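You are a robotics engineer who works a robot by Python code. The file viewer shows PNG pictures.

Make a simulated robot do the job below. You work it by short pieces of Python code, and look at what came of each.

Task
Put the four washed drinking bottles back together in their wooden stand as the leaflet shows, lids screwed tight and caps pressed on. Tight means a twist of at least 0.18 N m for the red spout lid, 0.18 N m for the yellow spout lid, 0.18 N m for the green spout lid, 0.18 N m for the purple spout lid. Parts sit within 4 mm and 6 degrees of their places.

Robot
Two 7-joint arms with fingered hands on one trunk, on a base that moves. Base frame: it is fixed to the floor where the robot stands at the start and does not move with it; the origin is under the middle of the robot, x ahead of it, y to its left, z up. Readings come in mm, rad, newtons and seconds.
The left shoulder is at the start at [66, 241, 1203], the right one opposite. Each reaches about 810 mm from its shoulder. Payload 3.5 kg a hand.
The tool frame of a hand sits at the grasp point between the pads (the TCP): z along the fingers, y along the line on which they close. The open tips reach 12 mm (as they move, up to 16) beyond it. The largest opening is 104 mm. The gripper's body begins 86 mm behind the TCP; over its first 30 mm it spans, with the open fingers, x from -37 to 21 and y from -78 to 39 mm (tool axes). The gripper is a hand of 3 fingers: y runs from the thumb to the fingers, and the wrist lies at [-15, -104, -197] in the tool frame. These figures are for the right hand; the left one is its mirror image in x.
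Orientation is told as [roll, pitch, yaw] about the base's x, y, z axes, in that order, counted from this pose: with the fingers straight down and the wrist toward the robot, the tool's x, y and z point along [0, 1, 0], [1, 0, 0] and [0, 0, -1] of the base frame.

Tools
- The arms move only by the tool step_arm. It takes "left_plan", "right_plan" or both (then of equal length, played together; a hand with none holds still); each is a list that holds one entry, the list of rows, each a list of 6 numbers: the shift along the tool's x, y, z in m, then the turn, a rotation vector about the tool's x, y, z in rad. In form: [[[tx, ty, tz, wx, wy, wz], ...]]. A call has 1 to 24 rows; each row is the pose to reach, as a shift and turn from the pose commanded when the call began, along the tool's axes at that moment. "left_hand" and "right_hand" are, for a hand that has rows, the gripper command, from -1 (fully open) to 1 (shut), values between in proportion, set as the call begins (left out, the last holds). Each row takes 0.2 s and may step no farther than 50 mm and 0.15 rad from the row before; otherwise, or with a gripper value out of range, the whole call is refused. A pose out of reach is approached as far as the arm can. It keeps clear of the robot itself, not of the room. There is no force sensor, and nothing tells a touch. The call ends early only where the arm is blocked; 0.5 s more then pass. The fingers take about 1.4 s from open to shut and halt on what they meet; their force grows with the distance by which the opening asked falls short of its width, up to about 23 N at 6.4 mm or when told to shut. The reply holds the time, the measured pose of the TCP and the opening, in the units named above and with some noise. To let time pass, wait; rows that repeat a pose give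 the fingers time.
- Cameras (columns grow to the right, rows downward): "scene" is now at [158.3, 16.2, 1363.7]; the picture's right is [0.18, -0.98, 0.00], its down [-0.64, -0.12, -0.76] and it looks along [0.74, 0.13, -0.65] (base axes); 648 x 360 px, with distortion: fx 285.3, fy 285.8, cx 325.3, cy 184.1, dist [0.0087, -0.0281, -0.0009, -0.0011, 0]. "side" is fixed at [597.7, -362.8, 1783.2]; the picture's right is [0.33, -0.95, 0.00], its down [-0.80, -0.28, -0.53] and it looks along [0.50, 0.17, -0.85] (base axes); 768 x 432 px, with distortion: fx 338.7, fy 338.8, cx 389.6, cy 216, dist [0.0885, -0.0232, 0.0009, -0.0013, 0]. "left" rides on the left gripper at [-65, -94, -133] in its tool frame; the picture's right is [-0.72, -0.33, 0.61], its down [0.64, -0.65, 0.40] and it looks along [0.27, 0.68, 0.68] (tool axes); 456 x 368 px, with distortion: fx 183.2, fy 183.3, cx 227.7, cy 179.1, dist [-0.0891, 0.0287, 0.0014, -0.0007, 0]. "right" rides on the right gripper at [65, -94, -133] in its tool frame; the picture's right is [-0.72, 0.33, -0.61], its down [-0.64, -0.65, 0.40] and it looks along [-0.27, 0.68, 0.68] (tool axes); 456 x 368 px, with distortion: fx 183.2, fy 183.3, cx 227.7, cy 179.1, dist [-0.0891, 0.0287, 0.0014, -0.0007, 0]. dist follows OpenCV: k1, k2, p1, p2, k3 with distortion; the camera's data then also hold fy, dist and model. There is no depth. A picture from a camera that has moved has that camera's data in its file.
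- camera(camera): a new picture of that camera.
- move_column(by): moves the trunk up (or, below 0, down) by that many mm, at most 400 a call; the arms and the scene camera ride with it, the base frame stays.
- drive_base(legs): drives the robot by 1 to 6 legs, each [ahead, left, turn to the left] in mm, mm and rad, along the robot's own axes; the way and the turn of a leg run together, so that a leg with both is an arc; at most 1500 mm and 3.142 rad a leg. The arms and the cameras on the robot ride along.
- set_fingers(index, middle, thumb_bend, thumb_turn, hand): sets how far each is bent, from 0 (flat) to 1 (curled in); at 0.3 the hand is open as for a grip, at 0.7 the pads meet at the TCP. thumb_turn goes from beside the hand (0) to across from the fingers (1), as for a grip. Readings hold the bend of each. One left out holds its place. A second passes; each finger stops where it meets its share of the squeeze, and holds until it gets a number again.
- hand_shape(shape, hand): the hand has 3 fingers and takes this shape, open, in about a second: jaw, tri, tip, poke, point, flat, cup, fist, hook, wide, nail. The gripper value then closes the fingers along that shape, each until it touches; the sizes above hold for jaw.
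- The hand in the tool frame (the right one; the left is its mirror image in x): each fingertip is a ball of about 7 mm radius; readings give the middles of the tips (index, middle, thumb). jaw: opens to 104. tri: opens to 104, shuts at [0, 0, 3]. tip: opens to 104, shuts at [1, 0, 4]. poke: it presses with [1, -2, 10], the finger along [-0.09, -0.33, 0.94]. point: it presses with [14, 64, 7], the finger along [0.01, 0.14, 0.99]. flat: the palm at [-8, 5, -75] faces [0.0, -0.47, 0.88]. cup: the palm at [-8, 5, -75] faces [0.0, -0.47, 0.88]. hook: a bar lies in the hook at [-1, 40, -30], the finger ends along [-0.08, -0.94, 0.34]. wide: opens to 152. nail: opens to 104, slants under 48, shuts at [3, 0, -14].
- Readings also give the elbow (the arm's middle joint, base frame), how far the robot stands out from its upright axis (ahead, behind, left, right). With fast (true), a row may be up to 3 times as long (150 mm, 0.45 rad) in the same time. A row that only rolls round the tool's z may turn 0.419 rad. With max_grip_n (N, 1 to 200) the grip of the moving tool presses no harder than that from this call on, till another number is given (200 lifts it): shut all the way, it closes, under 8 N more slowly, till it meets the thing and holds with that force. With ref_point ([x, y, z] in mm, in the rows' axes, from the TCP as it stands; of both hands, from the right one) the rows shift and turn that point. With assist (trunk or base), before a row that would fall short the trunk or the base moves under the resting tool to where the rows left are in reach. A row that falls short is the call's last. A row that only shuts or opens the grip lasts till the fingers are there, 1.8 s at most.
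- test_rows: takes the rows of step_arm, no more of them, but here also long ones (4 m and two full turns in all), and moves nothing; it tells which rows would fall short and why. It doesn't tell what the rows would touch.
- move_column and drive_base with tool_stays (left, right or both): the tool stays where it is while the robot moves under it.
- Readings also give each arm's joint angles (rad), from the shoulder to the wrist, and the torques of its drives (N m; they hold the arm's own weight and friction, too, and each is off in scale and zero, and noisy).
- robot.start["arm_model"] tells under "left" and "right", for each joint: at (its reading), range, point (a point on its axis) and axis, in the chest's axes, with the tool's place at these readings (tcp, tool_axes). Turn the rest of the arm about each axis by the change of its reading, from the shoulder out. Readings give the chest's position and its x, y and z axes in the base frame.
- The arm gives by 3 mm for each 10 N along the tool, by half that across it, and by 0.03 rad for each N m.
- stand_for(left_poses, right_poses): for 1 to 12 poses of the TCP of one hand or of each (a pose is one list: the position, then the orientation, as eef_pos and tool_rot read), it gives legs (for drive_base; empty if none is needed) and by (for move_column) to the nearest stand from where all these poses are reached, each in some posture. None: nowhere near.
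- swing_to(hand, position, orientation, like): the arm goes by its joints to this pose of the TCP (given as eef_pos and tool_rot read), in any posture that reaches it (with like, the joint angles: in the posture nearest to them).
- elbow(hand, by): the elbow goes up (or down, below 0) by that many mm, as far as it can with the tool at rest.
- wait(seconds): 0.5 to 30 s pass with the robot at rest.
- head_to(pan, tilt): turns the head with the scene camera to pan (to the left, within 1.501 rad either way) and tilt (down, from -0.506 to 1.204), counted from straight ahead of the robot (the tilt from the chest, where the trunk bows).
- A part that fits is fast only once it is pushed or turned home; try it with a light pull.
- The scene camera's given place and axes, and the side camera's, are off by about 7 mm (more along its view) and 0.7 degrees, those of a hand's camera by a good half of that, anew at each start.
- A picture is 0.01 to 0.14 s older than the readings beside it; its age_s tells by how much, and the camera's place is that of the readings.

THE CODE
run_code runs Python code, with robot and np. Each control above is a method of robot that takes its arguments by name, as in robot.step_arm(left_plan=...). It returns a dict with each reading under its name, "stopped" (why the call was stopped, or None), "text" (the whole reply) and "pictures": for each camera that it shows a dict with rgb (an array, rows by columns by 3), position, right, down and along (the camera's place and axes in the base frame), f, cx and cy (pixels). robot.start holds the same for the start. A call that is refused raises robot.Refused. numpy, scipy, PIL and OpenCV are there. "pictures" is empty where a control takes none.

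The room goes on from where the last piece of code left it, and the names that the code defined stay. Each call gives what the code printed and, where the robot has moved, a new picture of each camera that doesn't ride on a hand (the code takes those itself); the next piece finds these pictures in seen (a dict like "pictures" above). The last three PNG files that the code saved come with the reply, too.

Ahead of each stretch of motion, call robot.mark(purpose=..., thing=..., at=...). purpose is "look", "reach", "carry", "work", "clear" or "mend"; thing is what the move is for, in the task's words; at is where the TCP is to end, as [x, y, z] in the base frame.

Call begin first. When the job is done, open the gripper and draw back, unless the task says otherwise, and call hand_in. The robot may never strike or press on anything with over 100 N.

Request:
begin()

```text
The code runs in /workdir/runs/start0.
t: 0.0
left_eef_pos: [466.7, 202.3, 1069.9]
left_tool_rot: [0.001, -0.001, 0.0]
left_grip_width: 103.7
left_shape: jaw
left_bend: [0.3, 0.3, 0.3, 0.97]
left_fingertips: [[-6.2, 58.8, 2.5], [11.6, 58.5, 3.9], [0.4, -59.4, 2.2]]
left_joint angles: [1.178, 0.74, -0.695, 2.244, 0.89, -1.927, 1.002]
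left_joint torques: [11.86, 1.74, 4.81, 0.84, -0.43, 0.39, -0.01]
left_elbow: [281.1, 429.9, 1104.1]
right_eef_pos: [445.0, -158.8, 1069.5]
right_tool_rot: [-0.001, 0.0, 0.0]
right_grip_width: 103.5
right_shape: jaw
right_bend: [0.3, 0.3, 0.3, 0.97]
right_fingertips: [[6.4, 58.2, 2.9], [-11.0, 58.3, 4.0], [0.3, -59.2, 2.0]]
right_joint angles: [1.319, 0.684, -0.89, 2.299, 0.927, -1.951, 1.215]
right_joint torques: [8.69, 0.81, 4.18, -0.61, -0.38, 0.08, 0.15]
right_elbow: [303.1, -413.0, 1126.6]
trunk travel left (down, up): [-300.0, 454.0]
robot x, y, heading: [0.3, 1.0, 0.002]
stands out: [543.0, 240.0, 505.0, 488.0]
chest position: [46.9, 0.1, 1205.8]
chest axes: [[0.9919, 0.0, -0.1273], [0.0, 1.0, 0.0], [0.1273, 0.0, 0.9919]]
head pan, tilt: [0.18, 0.712]
at 0 s; pictures: scene, side
```

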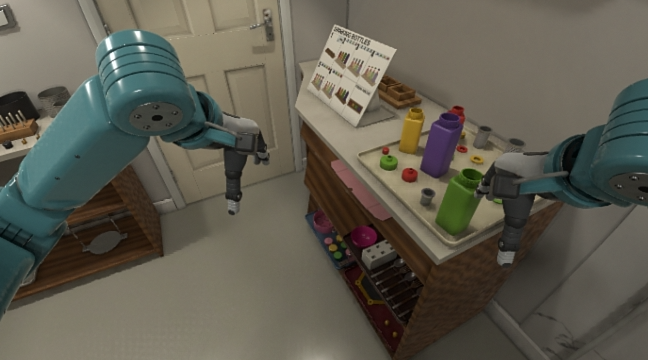

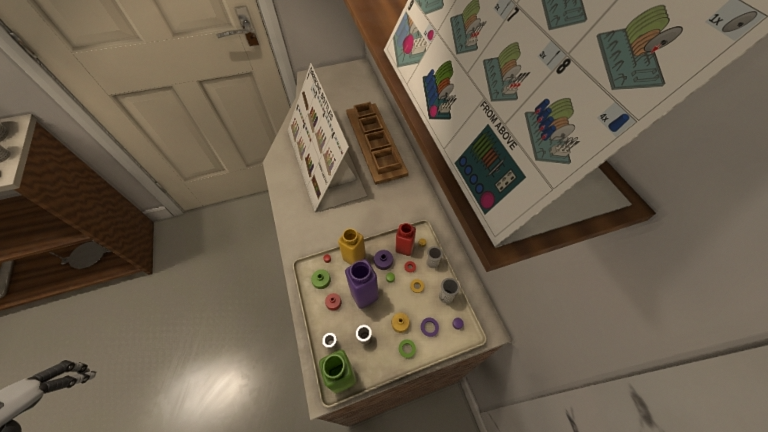

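```python
from PIL import Image
import cv2, json
print(robot.start.keys())
for k,v in robot.start['pictures'].items():
    print(k, {a:(b if a!='rgb' else b.shape) for a,b in v.items()})
def crop(p,box,s,name):
    im=Image.fromarray(p['rgb'] if isinstance(p,dict) else p).crop(box)
    im=im.resize((int(im.width*s),int(im.height*s)),Image.BICUBIC); im.save(name)
S=robot.start['pictures']
crop(S['side'],(270,200,520,430),5,'a.png')
crop(S['scene'],(280,10,540,260),5,'b.png')
crop(S['side'],(270,50,430,220),6,'c.png')
print(json.dumps(robot.start['arm_model'],default=lambda x: np.array(x).tolist()))
```

```text
dict_keys(['stopped', 'text', 't', 'left_eef_pos', 'left_tool_rot', 'left_grip_width', 'left_shape', 'left_bend', 'left_fingertips', 'left_joint angles', 'left_joint torques', 'left_elbow', 'right_eef_pos', 'right_tool_rot', 'right_grip_width', 'right_shape', 'right_bend', 'right_fingertips', 'right_joint angles', 'right_joint torques', 'right_elbow', 'trunk travel left (down, up)', 'robot x, y, heading', 'stands out', 'chest position', 'chest axes', 'head pan, tilt', 'pictures', 'arm_model'])
scene {'position': array([ 158.3,   16.2, 1363.7]), 'right': array([ 0.1782, -0.984 ,  0.    ]), 'down': array([-0.643 , -0.1164, -0.757 ]), 'along': array([ 0.7449,  0.1349, -0.6534]), 'f': 285.3, 'cx': 325.3, 'cy': 184.1, 'fy': 285.8, 'dist': array([ 0.0087, -0.0281, -0.0009, -0.0011,  0.    ]), 'model': 'radial', 'age_s': 0.028, 'rgb': (360, 648, 3)}
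right {'position': array([ 351.7,  -92.8, 1202.5]), 'right': array([ 0.3256, -0.7201,  0.6128]), 'down': array([-0.6525, -0.6402, -0.4055]), 'along': array([ 0.6843, -0.2678, -0.6783]), 'f': 183.2, 'cx': 227.7, 'cy': 179.1, 'fy': 183.3, 'dist': array([-0.0891,  0.0287,  0.0014, -0.0007,  0.    ]), 'model': 'radial', 'age_s': 0.026, 'rgb': (368, 456, 3)}
left {'position': array([ 371.2,  137.2, 1201.3]), 'right': array([-0.3255, -0.72  , -0.6129]), 'down': array([-0.6534,  0.6398, -0.4046]), 'along': array([ 0.6834,  0.2688, -0.6788]), 'f': 183.2, 'cx': 227.7, 'cy': 179.1, 'fy': 183.3, 'dist': array([-0.0891,  0.0287,  0.0014, -0.0007,  0.    ]), 'model': 'radial', 'age_s': 0.034, 'rgb': (368, 456, 3)}
side {'position': array([ 597.7, -362.8, 1783.2]), 'right': array([ 0.3262, -0.9453,  0.    ]), 'down': array([-0.8023, -0.2769, -0.5289]), 'along': array([ 0.4999,  0.1725, -0.8487]), 'f': 338.7, 'cx': 389.6, 'cy': 216.0, 'fy': 338.8, 'dist': array([ 0.0885, -0.0232,  0.0009, -0.0013,  0.    ]), 'model': 'radial', 'age_s': 0.082, 'rgb': (432, 768, 3)}
{"left": {"at": [1.1781, 0.74054, -0.69394, 2.24397, 0.89082, -1.92772, 1.00269], "range": [[-1.15192, 2.96706], [-0.40143, 2.56563], [-2.56563, 2.56563], [0.03491, 2.51327], [-2.86234, 2.86234], [-2.00713, 2.00713], [-3.00197, 3.00197]], "point": [[20.0, 173.5, 0.0], [20.0, 240.5, 0.0], [81.7, 301.6, -25.6], [245.6, 430.4, -69.5], [283.7, 366.8, -12.5], [305.8, 217.3, 101.5], [344.2, 217.3, 62.2]], "axis": [[0.0, -1.0, 0.0], [0.3828, 0.0, 0.9238], [-0.6819, -0.6747, 0.2825], [0.2343, -0.5674, -0.7894], [-0.1166, 0.7898, -0.6022], [-0.6031, -0.5381, -0.5888], [-0.6986, 0.0001, 0.7155]], "slides": [false, false, false, false, false, false, false], "tcp": [434.5, 202.2, -80.8], "tool_axes": [[0.0, 1.0, -0.0001], [0.9919, 0.0, 0.1273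], [0.1273, -0.0001, -0.9919]]}, "right": {"at": [1.31912, 0.68487, -0.89082, 2.29947, 0.92747, -1.95058, 1.21475], "range": [[-1.15192, 2.96706], [-0.40143, 2.56563], [-2.56563, 2.56563], [0.03491, 2.51327], [-2.86234, 2.86234], [-2.00713, 2.00713], [-3.00197, 3.00197]], "point": [[20.0, -173.5, 0.0], [20.0, -240.5, 0.0], [87.9, -297.8, -17.5], [264.4, -414.0, -44.2], [290.2, -338.5, 4.8], [285.0, -173.7, 97.8], [323.5, -173.7, 58.5]], "axis": [[0.0, -1.0, 0.0], [-0.249, 0.0, -0.9685], [0.7501, -0.6325, -0.1929], [-0.1916, -0.487, 0.8521], [-0.0273, 0.8705, 0.4914], [0.67, -0.3489, 0.6552], [0.6991, -0.0003, -0.715]], "slides": [false, false, false, false, false, false, false], "tcp": [413.9, -158.6, -84.5], "tool_axes": [[0.0004, 1.0, 0.0], [0.9918, -0.0004, 0.128], [0.128, 0.0, -0.9918]]}}
at 0 s; pictures: a.png, b.png, c.png
```

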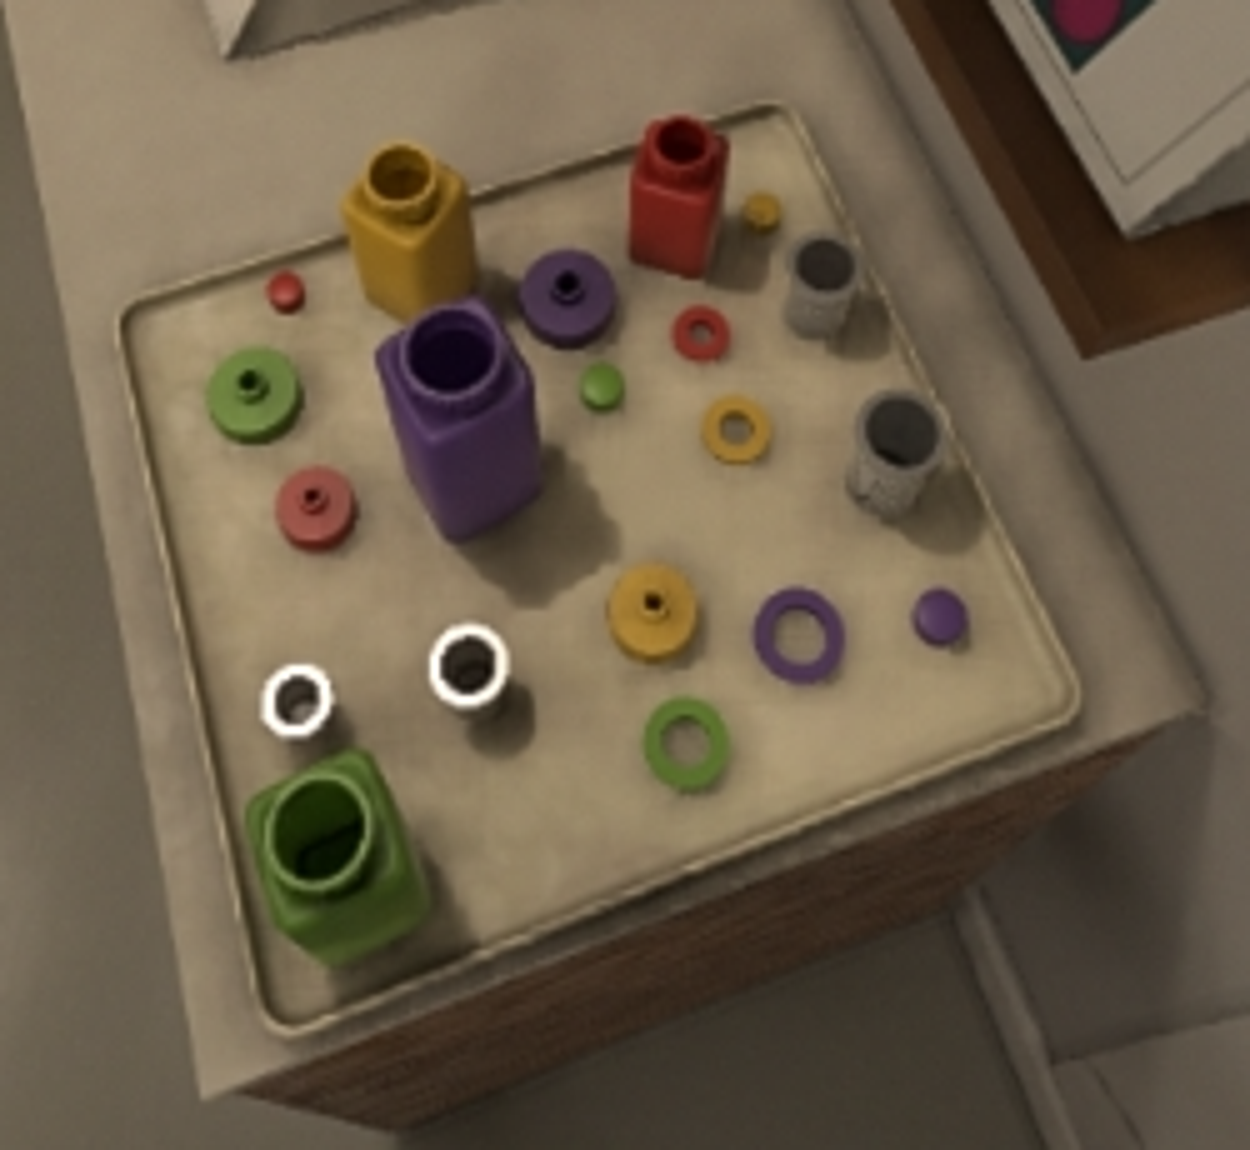

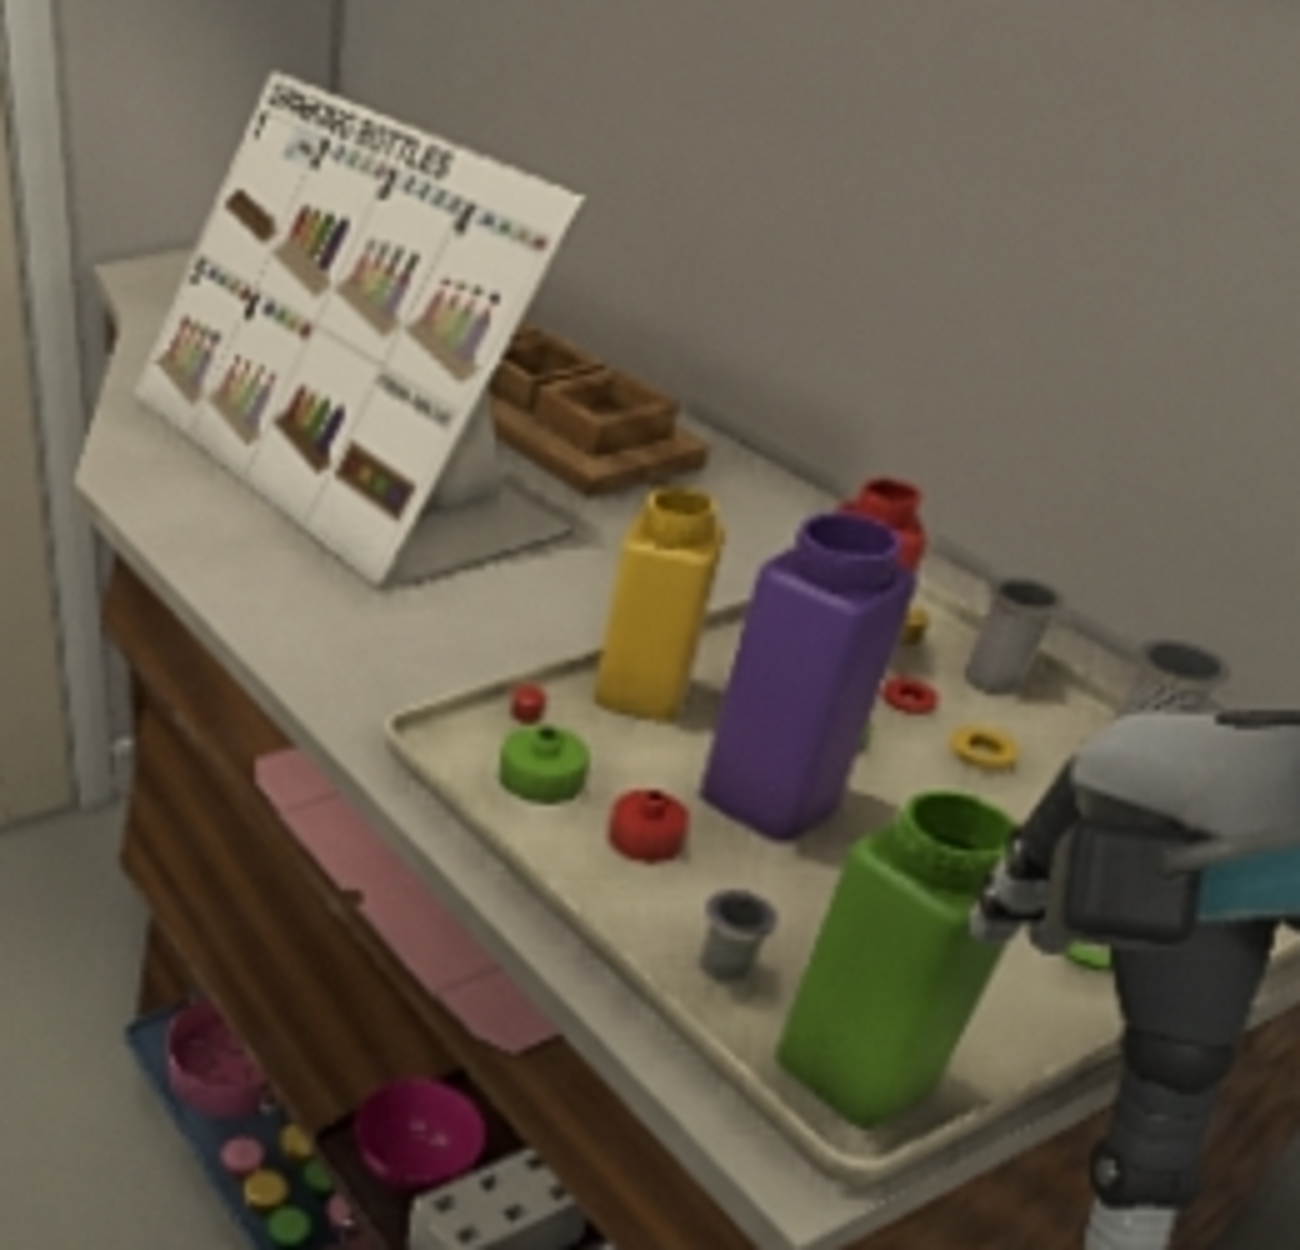

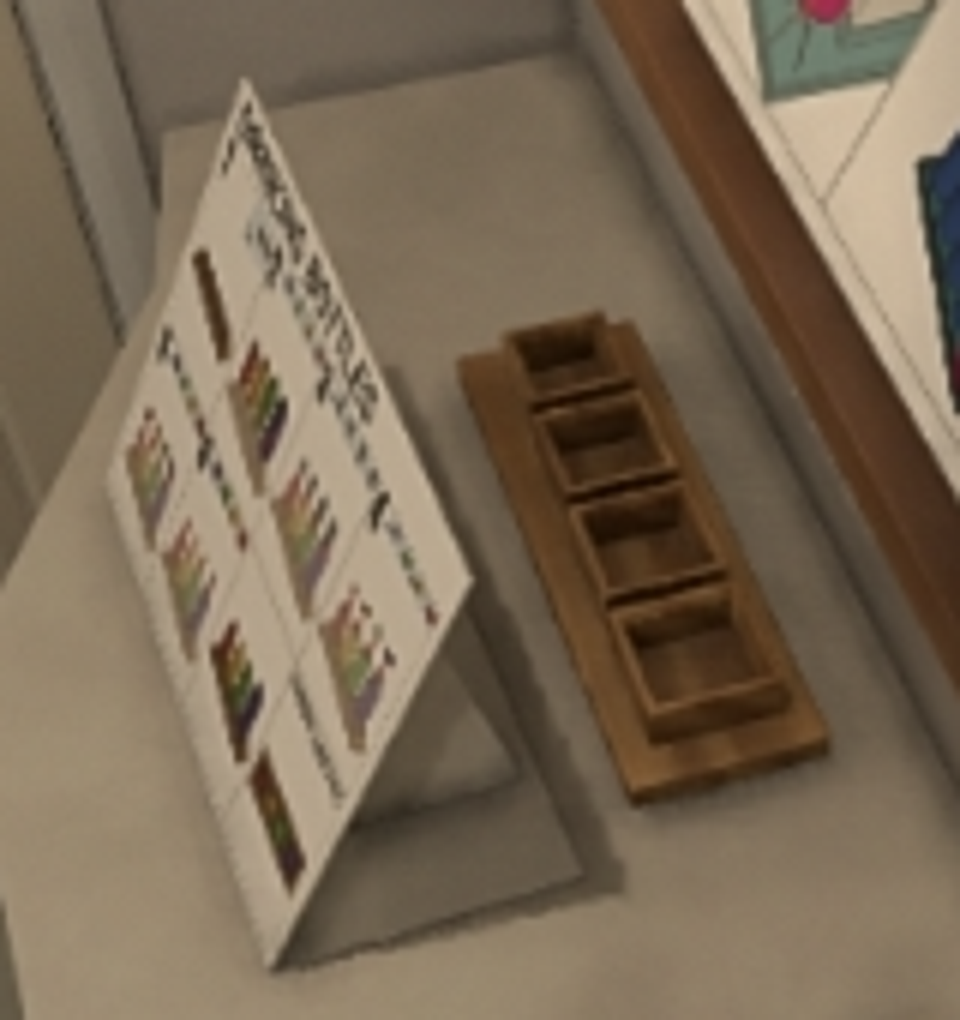

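```python
from scipy.spatial.transform import Rotation as Rot
from scipy.optimize import least_squares
np.set_printoptions(precision=3,suppress=True,linewidth=160)
def K(p): return np.array([[p['f'],0,p['cx']],[0,p['fy'],p['cy']],[0,0,1.]])
def Rc(p):
    R=np.array([p['right'],p['down'],p['along']],float)
    U,_,Vt=np.linalg.svd(R); return U@Vt
def ray(p,uv):
    n=cv2.undistortPointsIter(np.array(uv,float).reshape(-1,1,2),K(p),np.array(p['dist'],float),None,None,(3,50,1e-9)).reshape(-1,2)
    d=np.c_[n,np.ones(len(n))]@Rc(p); d/=np.linalg.norm(d,axis=1)[:,None]
    return d[0] if np.ndim(uv)==1 else d
def proj(p,X):
    X=np.array(X,float); Y=(X.reshape(-1,3)-p['position'])@Rc(p).T
    uv=cv2.projectPoints(Y,np.zeros(3),np.zeros(3),K(p),np.array(p['dist'],float))[0].reshape(-1,2)
    return uv[0] if X.ndim==1 else uv
def onz(p,uv,z):
    d=ray(p,uv); t=(z-p['position'][2])/d[...,2]
    return p['position']+d*np.array(t)[...,None]
def tri(*obs):
    A=np.zeros((3,3));b=np.zeros(3)
    for p,uv in obs:
        d=ray(p,uv);M=np.eye(3)-np.outer(d,d);A+=M;b+=M@p['position']
    X=np.linalg.solve(A,b)
    return X,[np.round(proj(p,X)-np.array(uv),1) for p,uv in obs]
def cv(box,s,uv): return (box[0]+(uv[0]+.5)/s-.5, box[1]+(uv[1]+.5)/s-.5)
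sa=lambda u,v: cv((270,200),5,(u,v)); sb=lambda u,v: cv((280,10),5,(u,v)); sc=lambda u,v: cv((270,50),6,(u,v))
pts={'yel top':(sa(400,175),sb(680,503)),'red top':(sa(681,141),sb(891,492)),'pur top':(sa(451,350),sb(850,535)),'grn top':(sa(320,829),sb(960,820)),
'redcap':(sa(286,289),sb(528,695)),'grn spout':(sa(250,379),sb(548,735)),'red spout':(sa(313,495),sb(654,798)),'tray corner':(sa(122,310),sb(388,722)),
'tray c2':(sa(278,1030),sb(865,1168)),'cnt corner':(sa(205,1100),sb(795,1248)),'redring':(sa(701,331),sb(910,692)),'yelring':(sa(737,428),sb(984,746)),
'leaf TL':(sc(245,78),sb(273,72)),'leaf TR':(sc(473,580),sb(585,195)),'leaf BR':(sc(272,968),sb(380,585)),'leaf BL':(sc(106,480),sb(135,392)),'leaf back':(sc(580,878),sb(573,528)),
'stand c1':(sc(632,790),sb(590,480)),'stand c2':(sc(828,738),sb(706,450)),'cnt far':(sc(165,132),sb(97,268)),
'str a':(sa(297,700),sb(741,912)),'str b':(sa(824,265),sb(1028,595)),'str c':(sa(900,428),sb(1184,662))}
for k,(a,b) in pts.items(): print(k,*tri((S['side'],a),(S['scene'],b)))
crop(S['right'],(0,0,456,368),2.5,'a.png');crop(S['left'],(0,0,456,368),2.5,'b.png')
```

```text
yel top [ 985.618 -111.446  970.629] [array([-0.7, -0.7]), array([0.7, 0.5])]
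red top [1065.099 -249.36   952.908] [array([-0.2, -0.2]), array([0.2, 0.2])]
pur top [ 885.538 -184.831 1008.192] [array([-0.6, -0.6]), array([0.7, 0.5])]
grn top [ 673.695 -207.233  986.427] [array([-1. , -1.5]), array([1.6, 1. ])]
redcap [949.635 -39.037 848.272] [array([-0.7, -0.7]), array([0.8, 0.6])]
grn spout [885.541 -49.575 863.57 ] [array([-0.5, -0.5]), array([0.6, 0.4])]
red spout [ 836.15  -110.736  861.451] [array([-0.6, -0.7]), array([0.8, 0.6])]
tray corner [906.381  47.399 846.472] [array([-0.6, -0.6]), array([0.6, 0.5])]
tray c2 [ 601.935 -197.841  841.547] [array([-0.6, -1.1]), array([1.1, 0.8])]
cnt corner [ 567.125 -171.121  819.826] [array([-1.2, -2.2]), array([2.1, 1.6])]
redring [1006.394 -284.426  843.36 ] [array([-0.4, -0.5]), array([0.5, 0.3])]
yelring [ 957.081 -321.644  839.805] [array([-0.4, -0.5]), array([0.6, 0.4])]
leaf TL [1482.332  217.102 1088.859] [array([-0.2, -0.2]), array([0.2, 0.2])]
leaf TR [1187.425  -37.632 1085.517] [array([-0.4, -0.3]), array([0.3, 0.3])]
leaf BR [1093.933   71.09   837.45 ] [array([-0.4, -0.4]), array([0.4, 0.3])]
leaf BL [1391.469  325.339  844.487] [array([-0.1, -0.1]), array([0.1, 0.1])]
leaf back [1204.444  -68.089  839.981] [array([-0.3, -0.3]), array([0.3, 0.3])]
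stand c1 [1262.795  -78.961  853.739] [array([-0.2, -0.2]), array([0.2, 0.2])]
stand c2 [1335.605 -174.259  854.306] [array([-0.2, -0.2]), array([0.2, 0.1])]
cnt far [1714.974  444.318  844.868] [array([0.2, 0.2]), array([-0.2, -0.2])]
str a [ 734.977 -149.061  869.773] [array([-0.8, -1.1]), array([1.2, 0.8])]
str b [1042.552 -344.781  901.541] [array([-0.2, -0.2]), array([0.2, 0.1])]
str c [ 957.148 -408.404  912.499] [array([-0., -0.]), array([0., 0.])]
at 0 s; pictures: a.png, b.png
```

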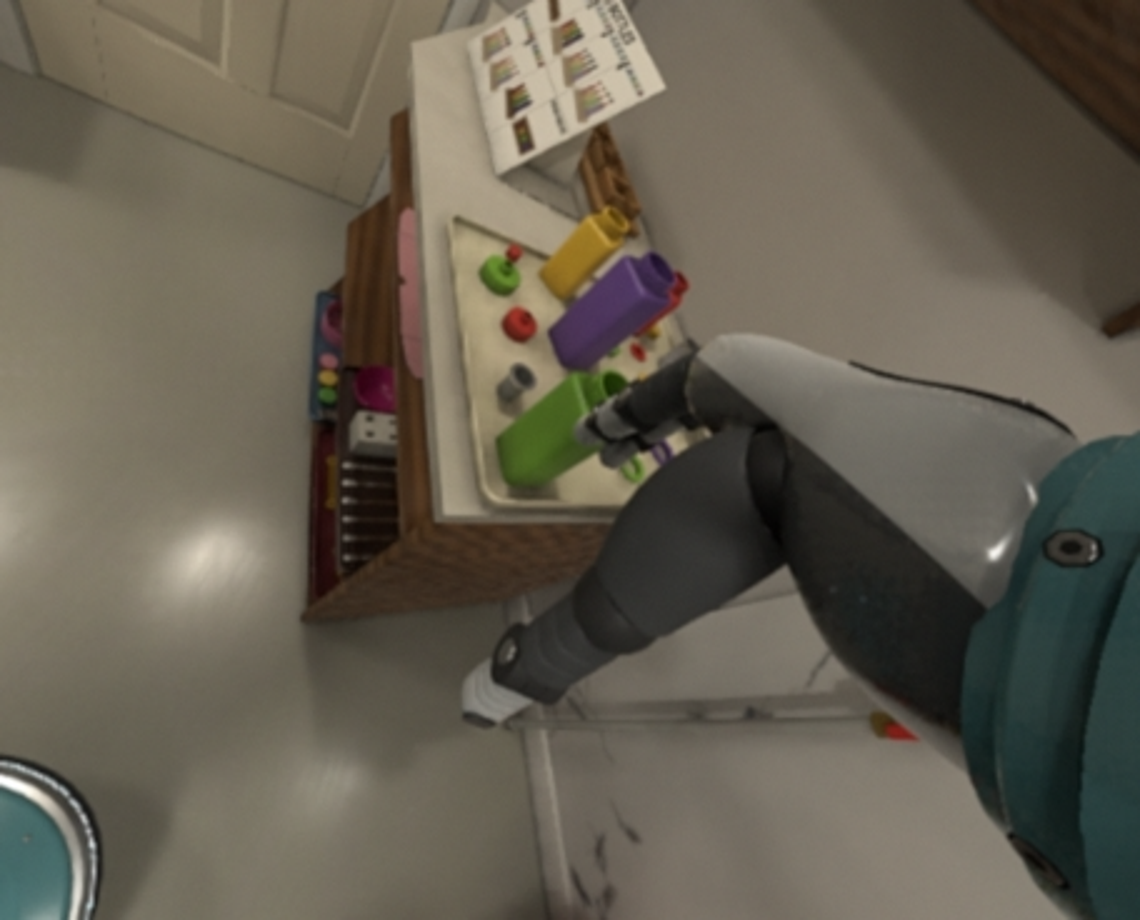

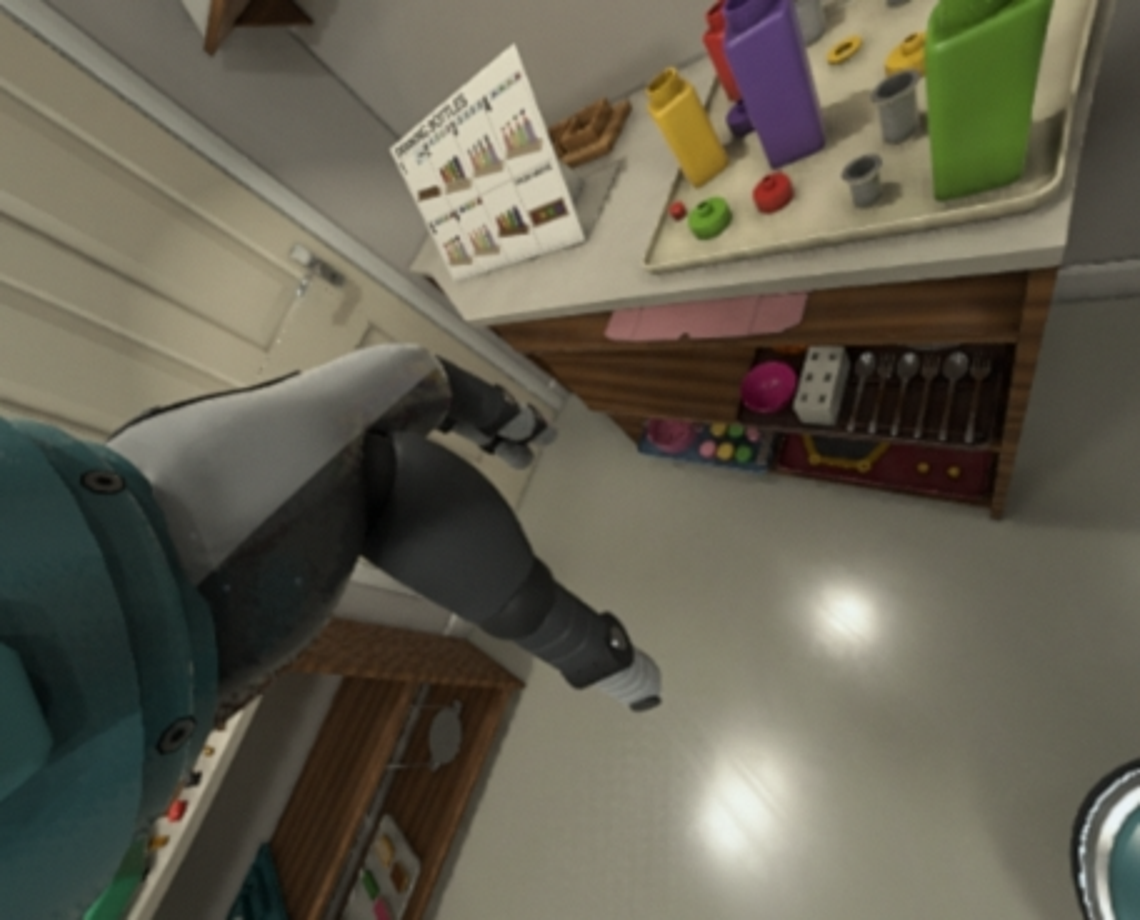

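```python
E=[onz(S['side'],sa(205,1100),835),onz(S['side'],sa(8,0),835),onz(S['side'],sa(1205,708),835),onz(S['side'],sc(580,50),835),onz(S['side'],sc(165,132),835),onz(S['scene'],sb(76,482),835)]
print(np.array(E))
def planview(p,z,org,ang,ext,res,name=None,grid=100):
    # picture up = direction ang ; ext=(a0,a1,l0,l1) ahead, left
    a=np.arange(ext[1],ext[0],-res); l=np.arange(ext[3],ext[2],-res)
    L,A=np.meshgrid(l,a); c,s=np.cos(ang),np.sin(ang)
    X=np.stack([org[0]+A*c-L*s,org[1]+A*s+L*c,np.full(A.shape,float(z))],-1).reshape(-1,3)
    Y=(X-p['position'])@Rc(p).T; x=Y[:,0]/Y[:,2];y=Y[:,1]/Y[:,2];r2=x*x+y*y
    k1,k2,p1,p2,k3=p['dist']; f=1+k1*r2+k2*r2*r2
    u=p['f']*(x*f+2*p1*x*y+p2*(r2+2*x*x))+p['cx']; v=p['fy']*(y*f+p1*(r2+2*y*y)+2*p2*x*y)+p['cy']
    bad=(Y[:,2]<=0)|(r2>3.2); u[bad]=-9
    im=cv2.remap(p['rgb'],u.reshape(A.shape).astype('f4'),v.reshape(A.shape).astype('f4'),cv2.INTER_CUBIC)
    if grid:
        for g in np.arange(np.ceil(ext[0]/grid)*grid,ext[1],grid):
            r=int(round((ext[1]-g)/res)); im[r:r+1,::3]=(0,255,255); cv2.putText(im,str(int(g)),(0,r),0,.4,(255,255,0))
        for g in np.arange(np.ceil(ext[2]/grid)*grid,ext[3],grid):
            r=int(round((ext[3]-g)/res)); im[::3,r:r+1]=(0,255,255); cv2.putText(im,str(int(g)),(r,10),0,.4,(255,255,0))
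    if name: Image.fromarray(im).save(name)
    return im
TH=np.radians(-50)
planview(S['side'],838,(0,0),TH,(400,1200,100,1600),1.1,'a.png')
planview(S['scene'],0,(0,0),TH,(-1500,1300,-300,2400),2.5,'b.png',200)
planview(S['side'],0,(0,0),TH,(-1500,1300,-300,2400),2.5,'c.png',200)
```

```text
[[ 564.693 -178.676  835.   ]
 [1087.959  227.331  835.   ]
 [ 893.019 -598.769  835.   ]
 [1921.38   205.689  835.   ]
 [1727.758  454.496  835.   ]
 [1224.645  337.568  835.   ]]
at 0 s; pictures: a.png, b.png, c.png
```

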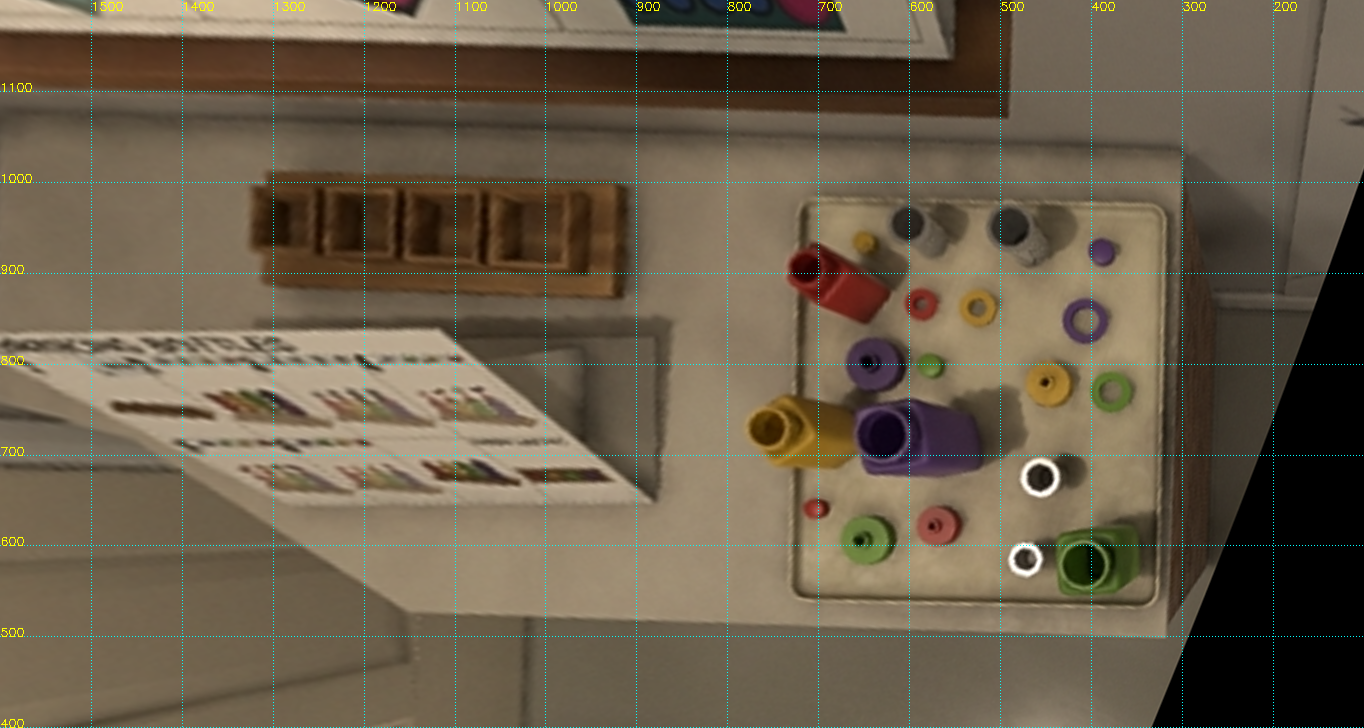

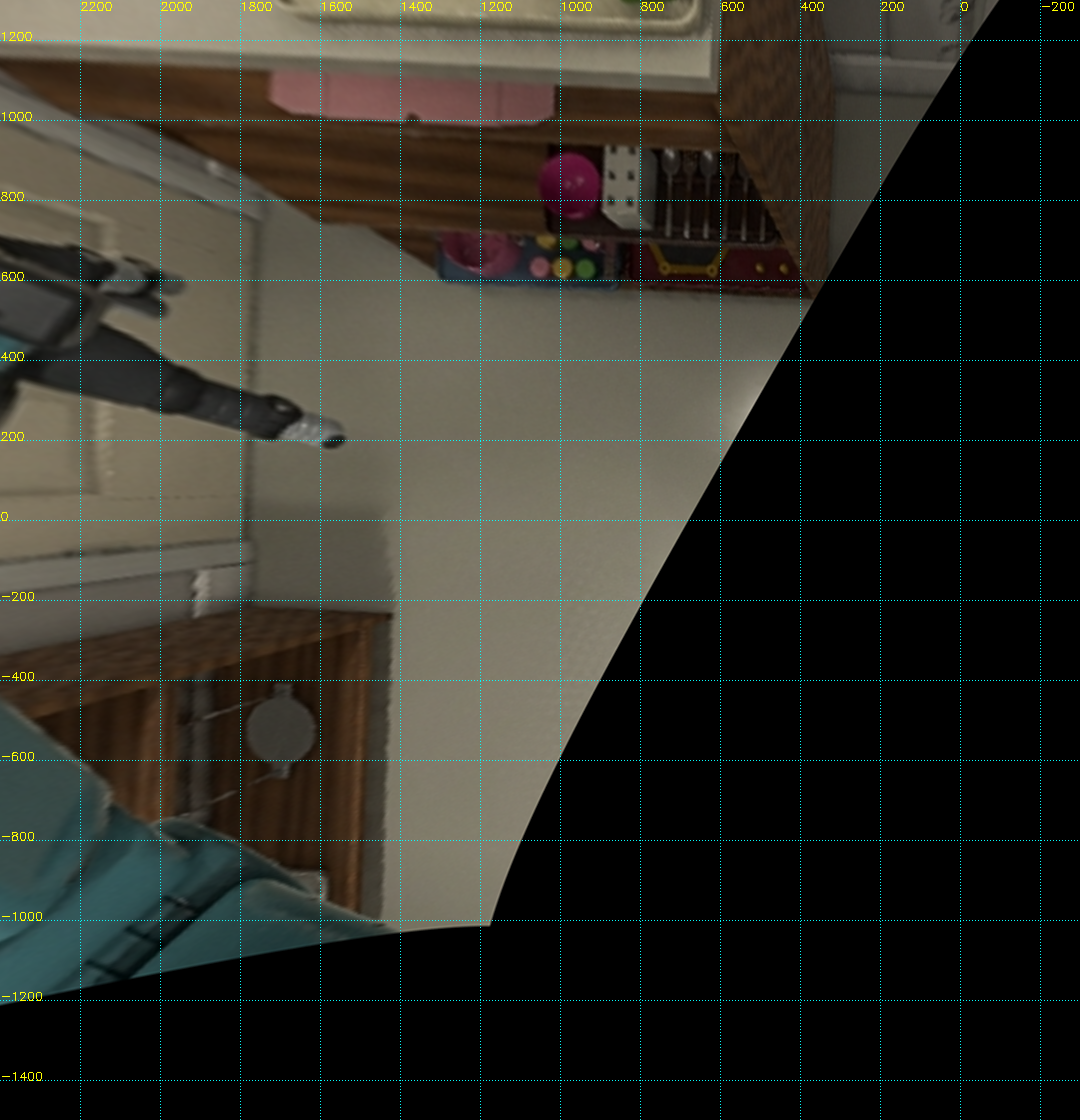

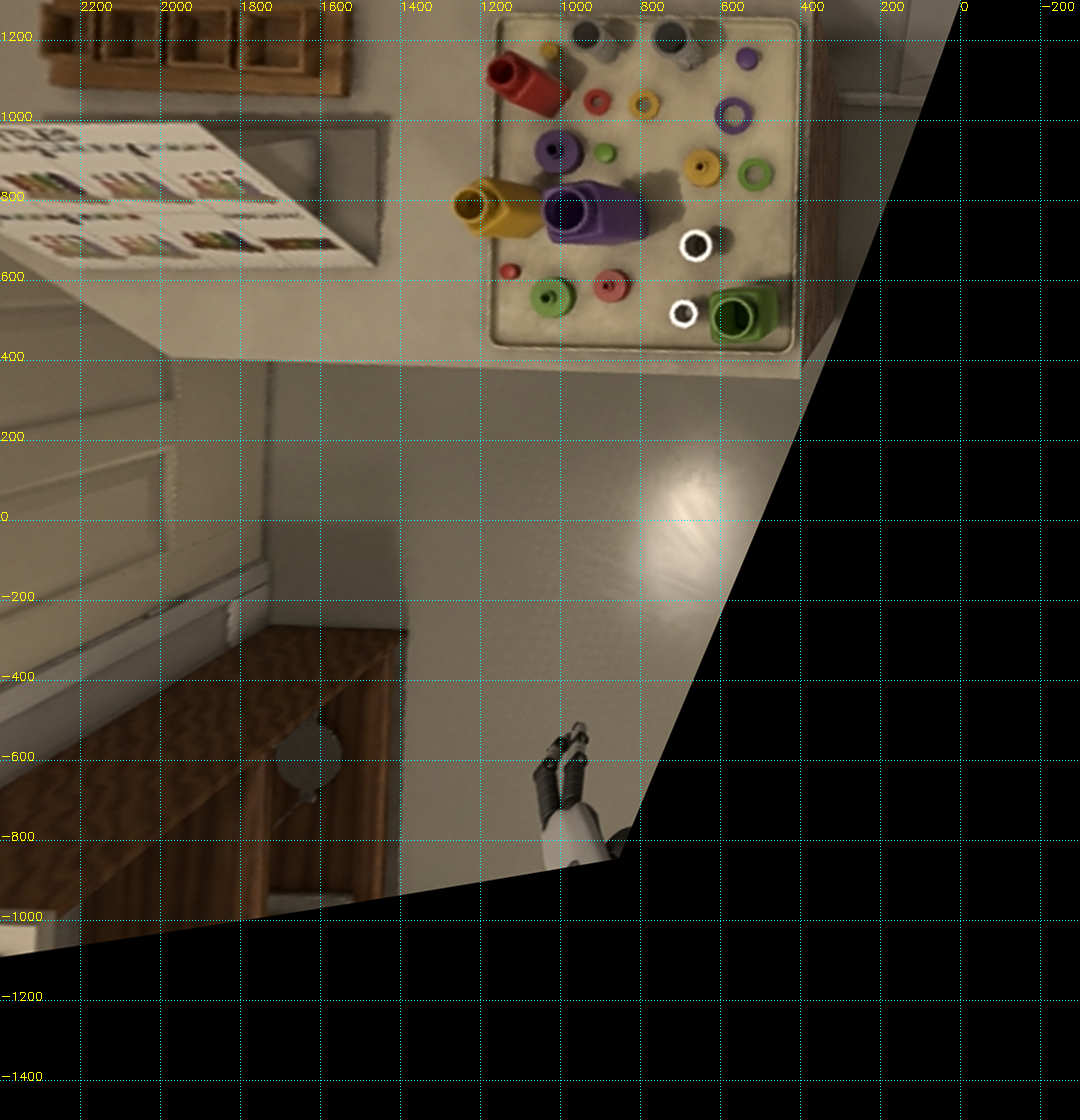

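```python
TH=np.radians(-51.8)
RZ=lambda a: Rot.from_euler('z',a).as_matrix()
C2B=RZ(TH)
def toC(X): return np.array(X,float)@C2B
def toB(X): return np.array(X,float)@C2B.T
for k,(a,b) in pts.items(): print(k,toC(tri((S['side'],a),(S['scene'],b))[0]).round())
print(toC(np.array(E)).round())
R0=np.array([[0,1,0],[1,0,0],[0,0,-1.]]).T
def rpy2R(r): return Rot.from_euler('xyz',r).as_matrix()@R0
def R2rpy(R): return Rot.from_matrix(R@R0.T).as_euler('xyz')
def poseB(c,yaw=0): return [*toB(c),0,0,TH+yaw]
for nm,l,r in [('stand all R',None,[poseB((910,990,1030)),poseB((910,1270,980))]),
               ('stand all L',[poseB((910,990,1030)),poseB((910,1270,980))],None),
               ('tray R',None,[poseB((910,400,845)),poseB((600,700,845)),poseB((910,670,845)),poseB((570,400,950))]),
               ('both',[poseB((910,990,1030)),poseB((910,1270,980))],[poseB((910,400,845)),poseB((600,700,845)),poseB((910,670,845))]),
               ('R both',None,[poseB((910,990,1030)),poseB((700,560,980))]),
               ]:
    try:
        kw={}
        if l: kw['left_poses']=l
        if r: kw['right_poses']=r
        o=robot.stand_for(**kw); print(nm,o['text'])
    except Exception as e: print(nm,e)
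```

```text
yel top [697. 706. 971.]
red top [855. 683. 953.]
pur top [ 693.  582. 1008.]
grn top [579. 401. 986.]
redcap [618. 722. 848.]
grn spout [587. 665. 864.]
red spout [604. 589. 861.]
tray corner [523. 742. 846.]
tray c2 [528. 351. 842.]
cnt corner [485. 340. 820.]
redring [846. 615. 843.]
yelring [845. 553. 840.]
leaf TL [ 746. 1299. 1089.]
leaf TR [ 764.  910. 1086.]
leaf BR [621. 904. 837.]
leaf BL [ 605. 1295.  844.]
leaf back [798. 904. 840.]
stand c1 [843. 944. 854.]
stand c2 [963. 942. 854.]
cnt far [ 711. 1622.  845.]
str a [572. 485. 870.]
str b [916. 606. 902.]
str c [913. 500. 912.]
[[ 490.  333.  835.]
 [ 494.  996.  835.]
 [1023.  332.  835.]
 [1027. 1637.  835.]
 [ 711. 1639.  835.]
 [ 492. 1171.  835.]]
stand all R legs: [[975.0, 450.0, 0.0]]
by: 0.0
stand all L legs: [[825.0, 300.0, 0.0], [0.0, 0.0, -1.047]]
by: -100.0
tray R legs: [[375.0, 75.0, 0.0]]
by: -300.0
both legs: [[750.0, 300.0, 0.0], [0.0, 0.0, -1.047]]
by: -200.0
R both legs: [[750.0, 375.0, 0.0]]
by: -100.0
at 0 s; pictures: scene, side
```

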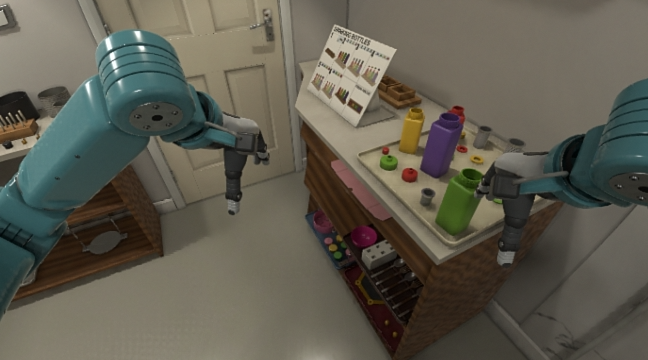

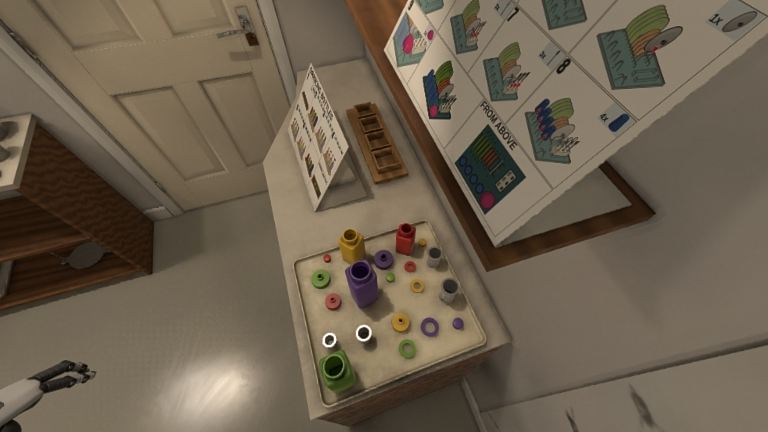

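```python
def onA(p,uv,A):
    d=toC(ray(p,uv));o=toC(p['position']);return o+d*(A-o[0])/d[0]
q=onA(S['side'],(654,212),1025);print(q)
print(toC(onz(S['side'],(487,268),q[2])),toC(onz(S['side'],(346,0),q[2])))
# bracket seen by hand cameras
for cam,uv in [('left',(210/2.5,52/2.5)),('left',(313/2.5,22/2.5)),('right',(1110/2.5,335/2.5)),('right',(1140/2.5,165/2.5)),('right',(968/2.5,0))]:
    print(cam,onA(S[cam],uv,1025),toC(onz(S[cam],uv,q[2])))
crop(S['side'],(330,0,768,300),3,'a.png')
```

```text
[1025.     355.059 1431.213]
[ 806.527  352.933 1431.213] [ 808.969  945.036 1431.213]
left [1025.    2069.58  1460.147] [ 924.03  1880.329 1431.213]
left [1025.    1622.895 1296.02 ] [2314.229 3401.792 1431.213]
right [1025.     392.6   1299.875] [2015.782  626.75  1431.213]
right [1025.     552.449 1389.272] [1189.951  627.326 1431.213]
right [1025.     896.714 1391.938] [1177.295 1037.22  1431.213]
at 0 s; pictures: a.png
```

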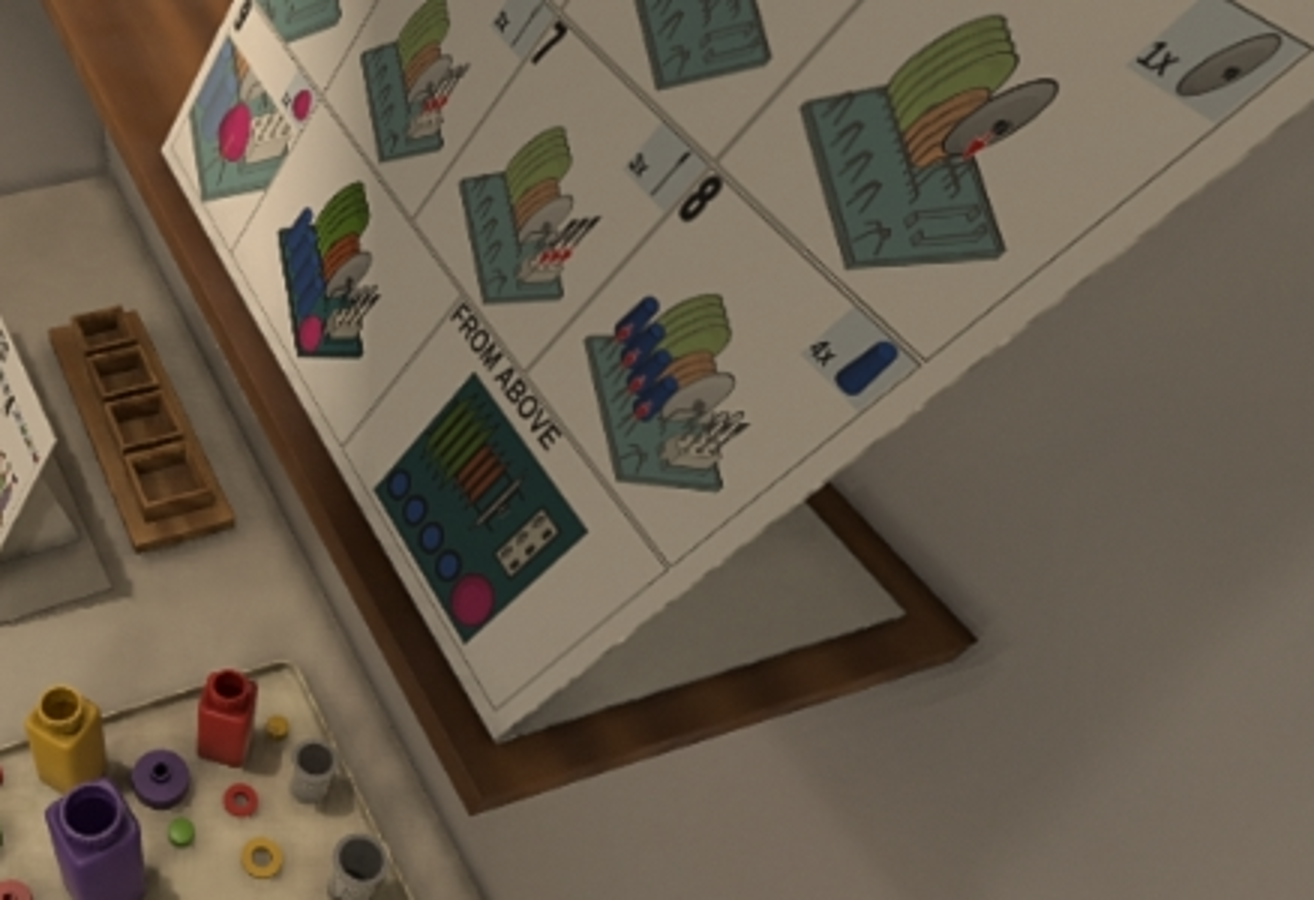

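```python
AM=robot.start['arm_model']
def rodr(a,t):
    x,y,z=a;Kx=np.array([[0,-z,y],[z,0,-x],[-y,x,0]]);return np.eye(3)+np.sin(t)*Kx+(1-np.cos(t))*Kx@Kx
AMn={}
for h in AM:
    m=AM[h];ax=np.array(m['axis'],float);ax/=np.linalg.norm(ax,axis=1)[:,None]
    U,_,Vt=np.linalg.svd(np.array(m['tool_axes'],float).T)
    AMn[h]=dict(at=np.array(m['at']),ax=ax,pt=np.array(m['point'],float),tcp=np.array(m['tcp'],float),R=U@Vt,rng=np.array(m['range']))
def fk(h,q):
    m=AMn[h];R=np.eye(3);t=np.zeros(3);P=[];A=[]
    for i in range(7):
        P.append(R@m['pt'][i]+t);A.append(R@m['ax'][i])
        Ri=rodr(m['ax'][i],q[i]-m['at'][i]);t=t+R@(m['pt'][i]-Ri@m['pt'][i]);R=R@Ri
    return R@m['tcp']+t,R@m['R'],np.array(P),np.array(A)
def ik(h,p,R,q0,it=60,mar=0.04):
    m=AMn[h];q=np.array(q0,float)
    for k in range(it):
        pp,RR,P,A=fk(h,q);e=np.r_[(p-pp)/200,Rot.from_matrix(R@RR.T).as_rotvec()]
        if np.linalg.norm(e)<2e-3: break
        J=np.r_[np.cross(A,pp-P).T/200,A.T];W=np.ones(7)
        for _ in range(3):
            Jw=J*W;dq=W*(Jw.T@np.linalg.solve(Jw@Jw.T+2e-3*np.eye(6),e));dq*=min(1,.4/np.abs(dq).max())
            hit=((q+dq<m['rng'][:,0]+mar)&(dq<0))|((q+dq>m['rng'][:,1]-mar)&(dq>0))
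            if not (hit&(W>0)).any(): break
            W[hit]=0
        q=np.clip(q+dq,m['rng'][:,0]+mar,m['rng'][:,1]-mar)
    return q,np.linalg.norm(e)
st=robot.start
Rch=np.array(st['chest axes']).T;pch=np.array(st['chest position'])
p,R,P,A=fk('right',st['right_joint angles']);print(Rch@p+pch,(P@Rch.T+pch).round(), np.linalg.norm(P[3]-P[1]),np.linalg.norm(P[5]-P[3]))
tg={'sockR':(905,1270,970),'sockRlow':(905,1270,950),'sockY':(905,1190,990),'sockG':(905,1100,1020),'sockP':(905,1000,1060),'purcap':(900,405,845),'str':(913,500,900),'gbot':(579,401,960),'gring':(750,400,840),'rcap':(618,722,845),'rlid':(604,589,850),'ycap':(905,665,845)}
def yawrange(h,c,base,pch=pch,Rch=Rch):
    # base=(A,L,rel heading) in counter frame
    Rb=RZ(base[2]);out=[]
    pr=Rb.T@(np.array(c,float)-[base[0],base[1],0]);pc=Rch.T@(pr-pch)
    mid=np.degrees(np.arctan2(pr[1]+(241 if h=='right' else -241),pr[0]-66)+base[2]);mid=int(round(mid/10)*10)
    for sg in (1,-1):
        q=AMn[h]['at'].copy()
        for y in range(mid,mid+sg*180,sg*10):
            Rt=Rch.T@RZ(np.radians(y)-base[2])@R0
            q,e=ik(h,pc,Rt,q)
            if e>0.01: break
            out.append(y)
    return (min(out),max(out)) if out else None
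for base in [(228,775,0),(228,900,0.4),(200,900,0.7),(200,980,0.8)]:
    print(base,{k:yawrange('right',c,base) for k,c in tg.items()})
for nm,r in [('all',[poseB((905,1270,970),.7),poseB((900,405,845),-.6),poseB((579,401,960),-.8),poseB((618,722,845),0)]),
             ('all2',[poseB((905,1270,970),.7),poseB((905,1270,970),0),poseB((905,1270,970),1.4),poseB((900,405,845),-.6)])]:
    o=robot.stand_for(right_poses=r);print(nm,o['text'])
```

```text
[ 446.85  -158.322 1069.523] [[  67. -173. 1203.]
 [  67. -240. 1203.]
 [ 132. -298. 1177.]
 [ 304. -414. 1128.]
 [ 335. -338. 1174.]
 [ 342. -174. 1267.]
 [ 375. -174. 1223.]] 302.9641059583565 279.87934995136277
(228, 775, 0) {'sockR': None, 'sockRlow': None, 'sockY': None, 'sockG': None, 'sockP': None, 'purcap': (-70, 30), 'str': (-70, 40), 'gbot': None, 'gring': (-160, 110), 'rcap': (-70, 200), 'rlid': (-70, 180), 'ycap': (-40, 50)}
(228, 900, 0.4) {'sockR': None, 'sockRlow': None, 'sockY': None, 'sockG': (-10, 70), 'sockP': (-50, 90), 'purcap': (-100, 20), 'str': (-110, 50), 'gbot': (-200, -20), 'gring': (-180, 90), 'rcap': None, 'rlid': None, 'ycap': (-110, 90)}
(200, 900, 0.7) {'sockR': None, 'sockRlow': None, 'sockY': (0, 70), 'sockG': (-40, 100), 'sockP': (-80, 110), 'purcap': (-100, -10), 'str': (-120, 40), 'gbot': None, 'gring': (-170, 60), 'rcap': None, 'rlid': None, 'ycap': (-130, 90)}
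(200, 980, 0.8) {'sockR': (-20, 80), 'sockRlow': (-20, 80), 'sockY': (-50, 100), 'sockG': (-90, 120), 'sockP': (-100, 140), 'purcap': None, 'str': (-110, 20), 'gbot': (-110, -70), 'gring': (-140, 10), 'rcap': None, 'rlid': (-140, 0), 'ycap': (-130, 70)}
all legs: [[825.0, 300.0, 0.0], [0.0, 0.0, 0.262]]
by: 100.0
all2 legs: [[825.0, 300.0, 0.0], [0.0, 0.0, 0.262]]
by: -200.0
at 0 s; pictures: scene, side
```

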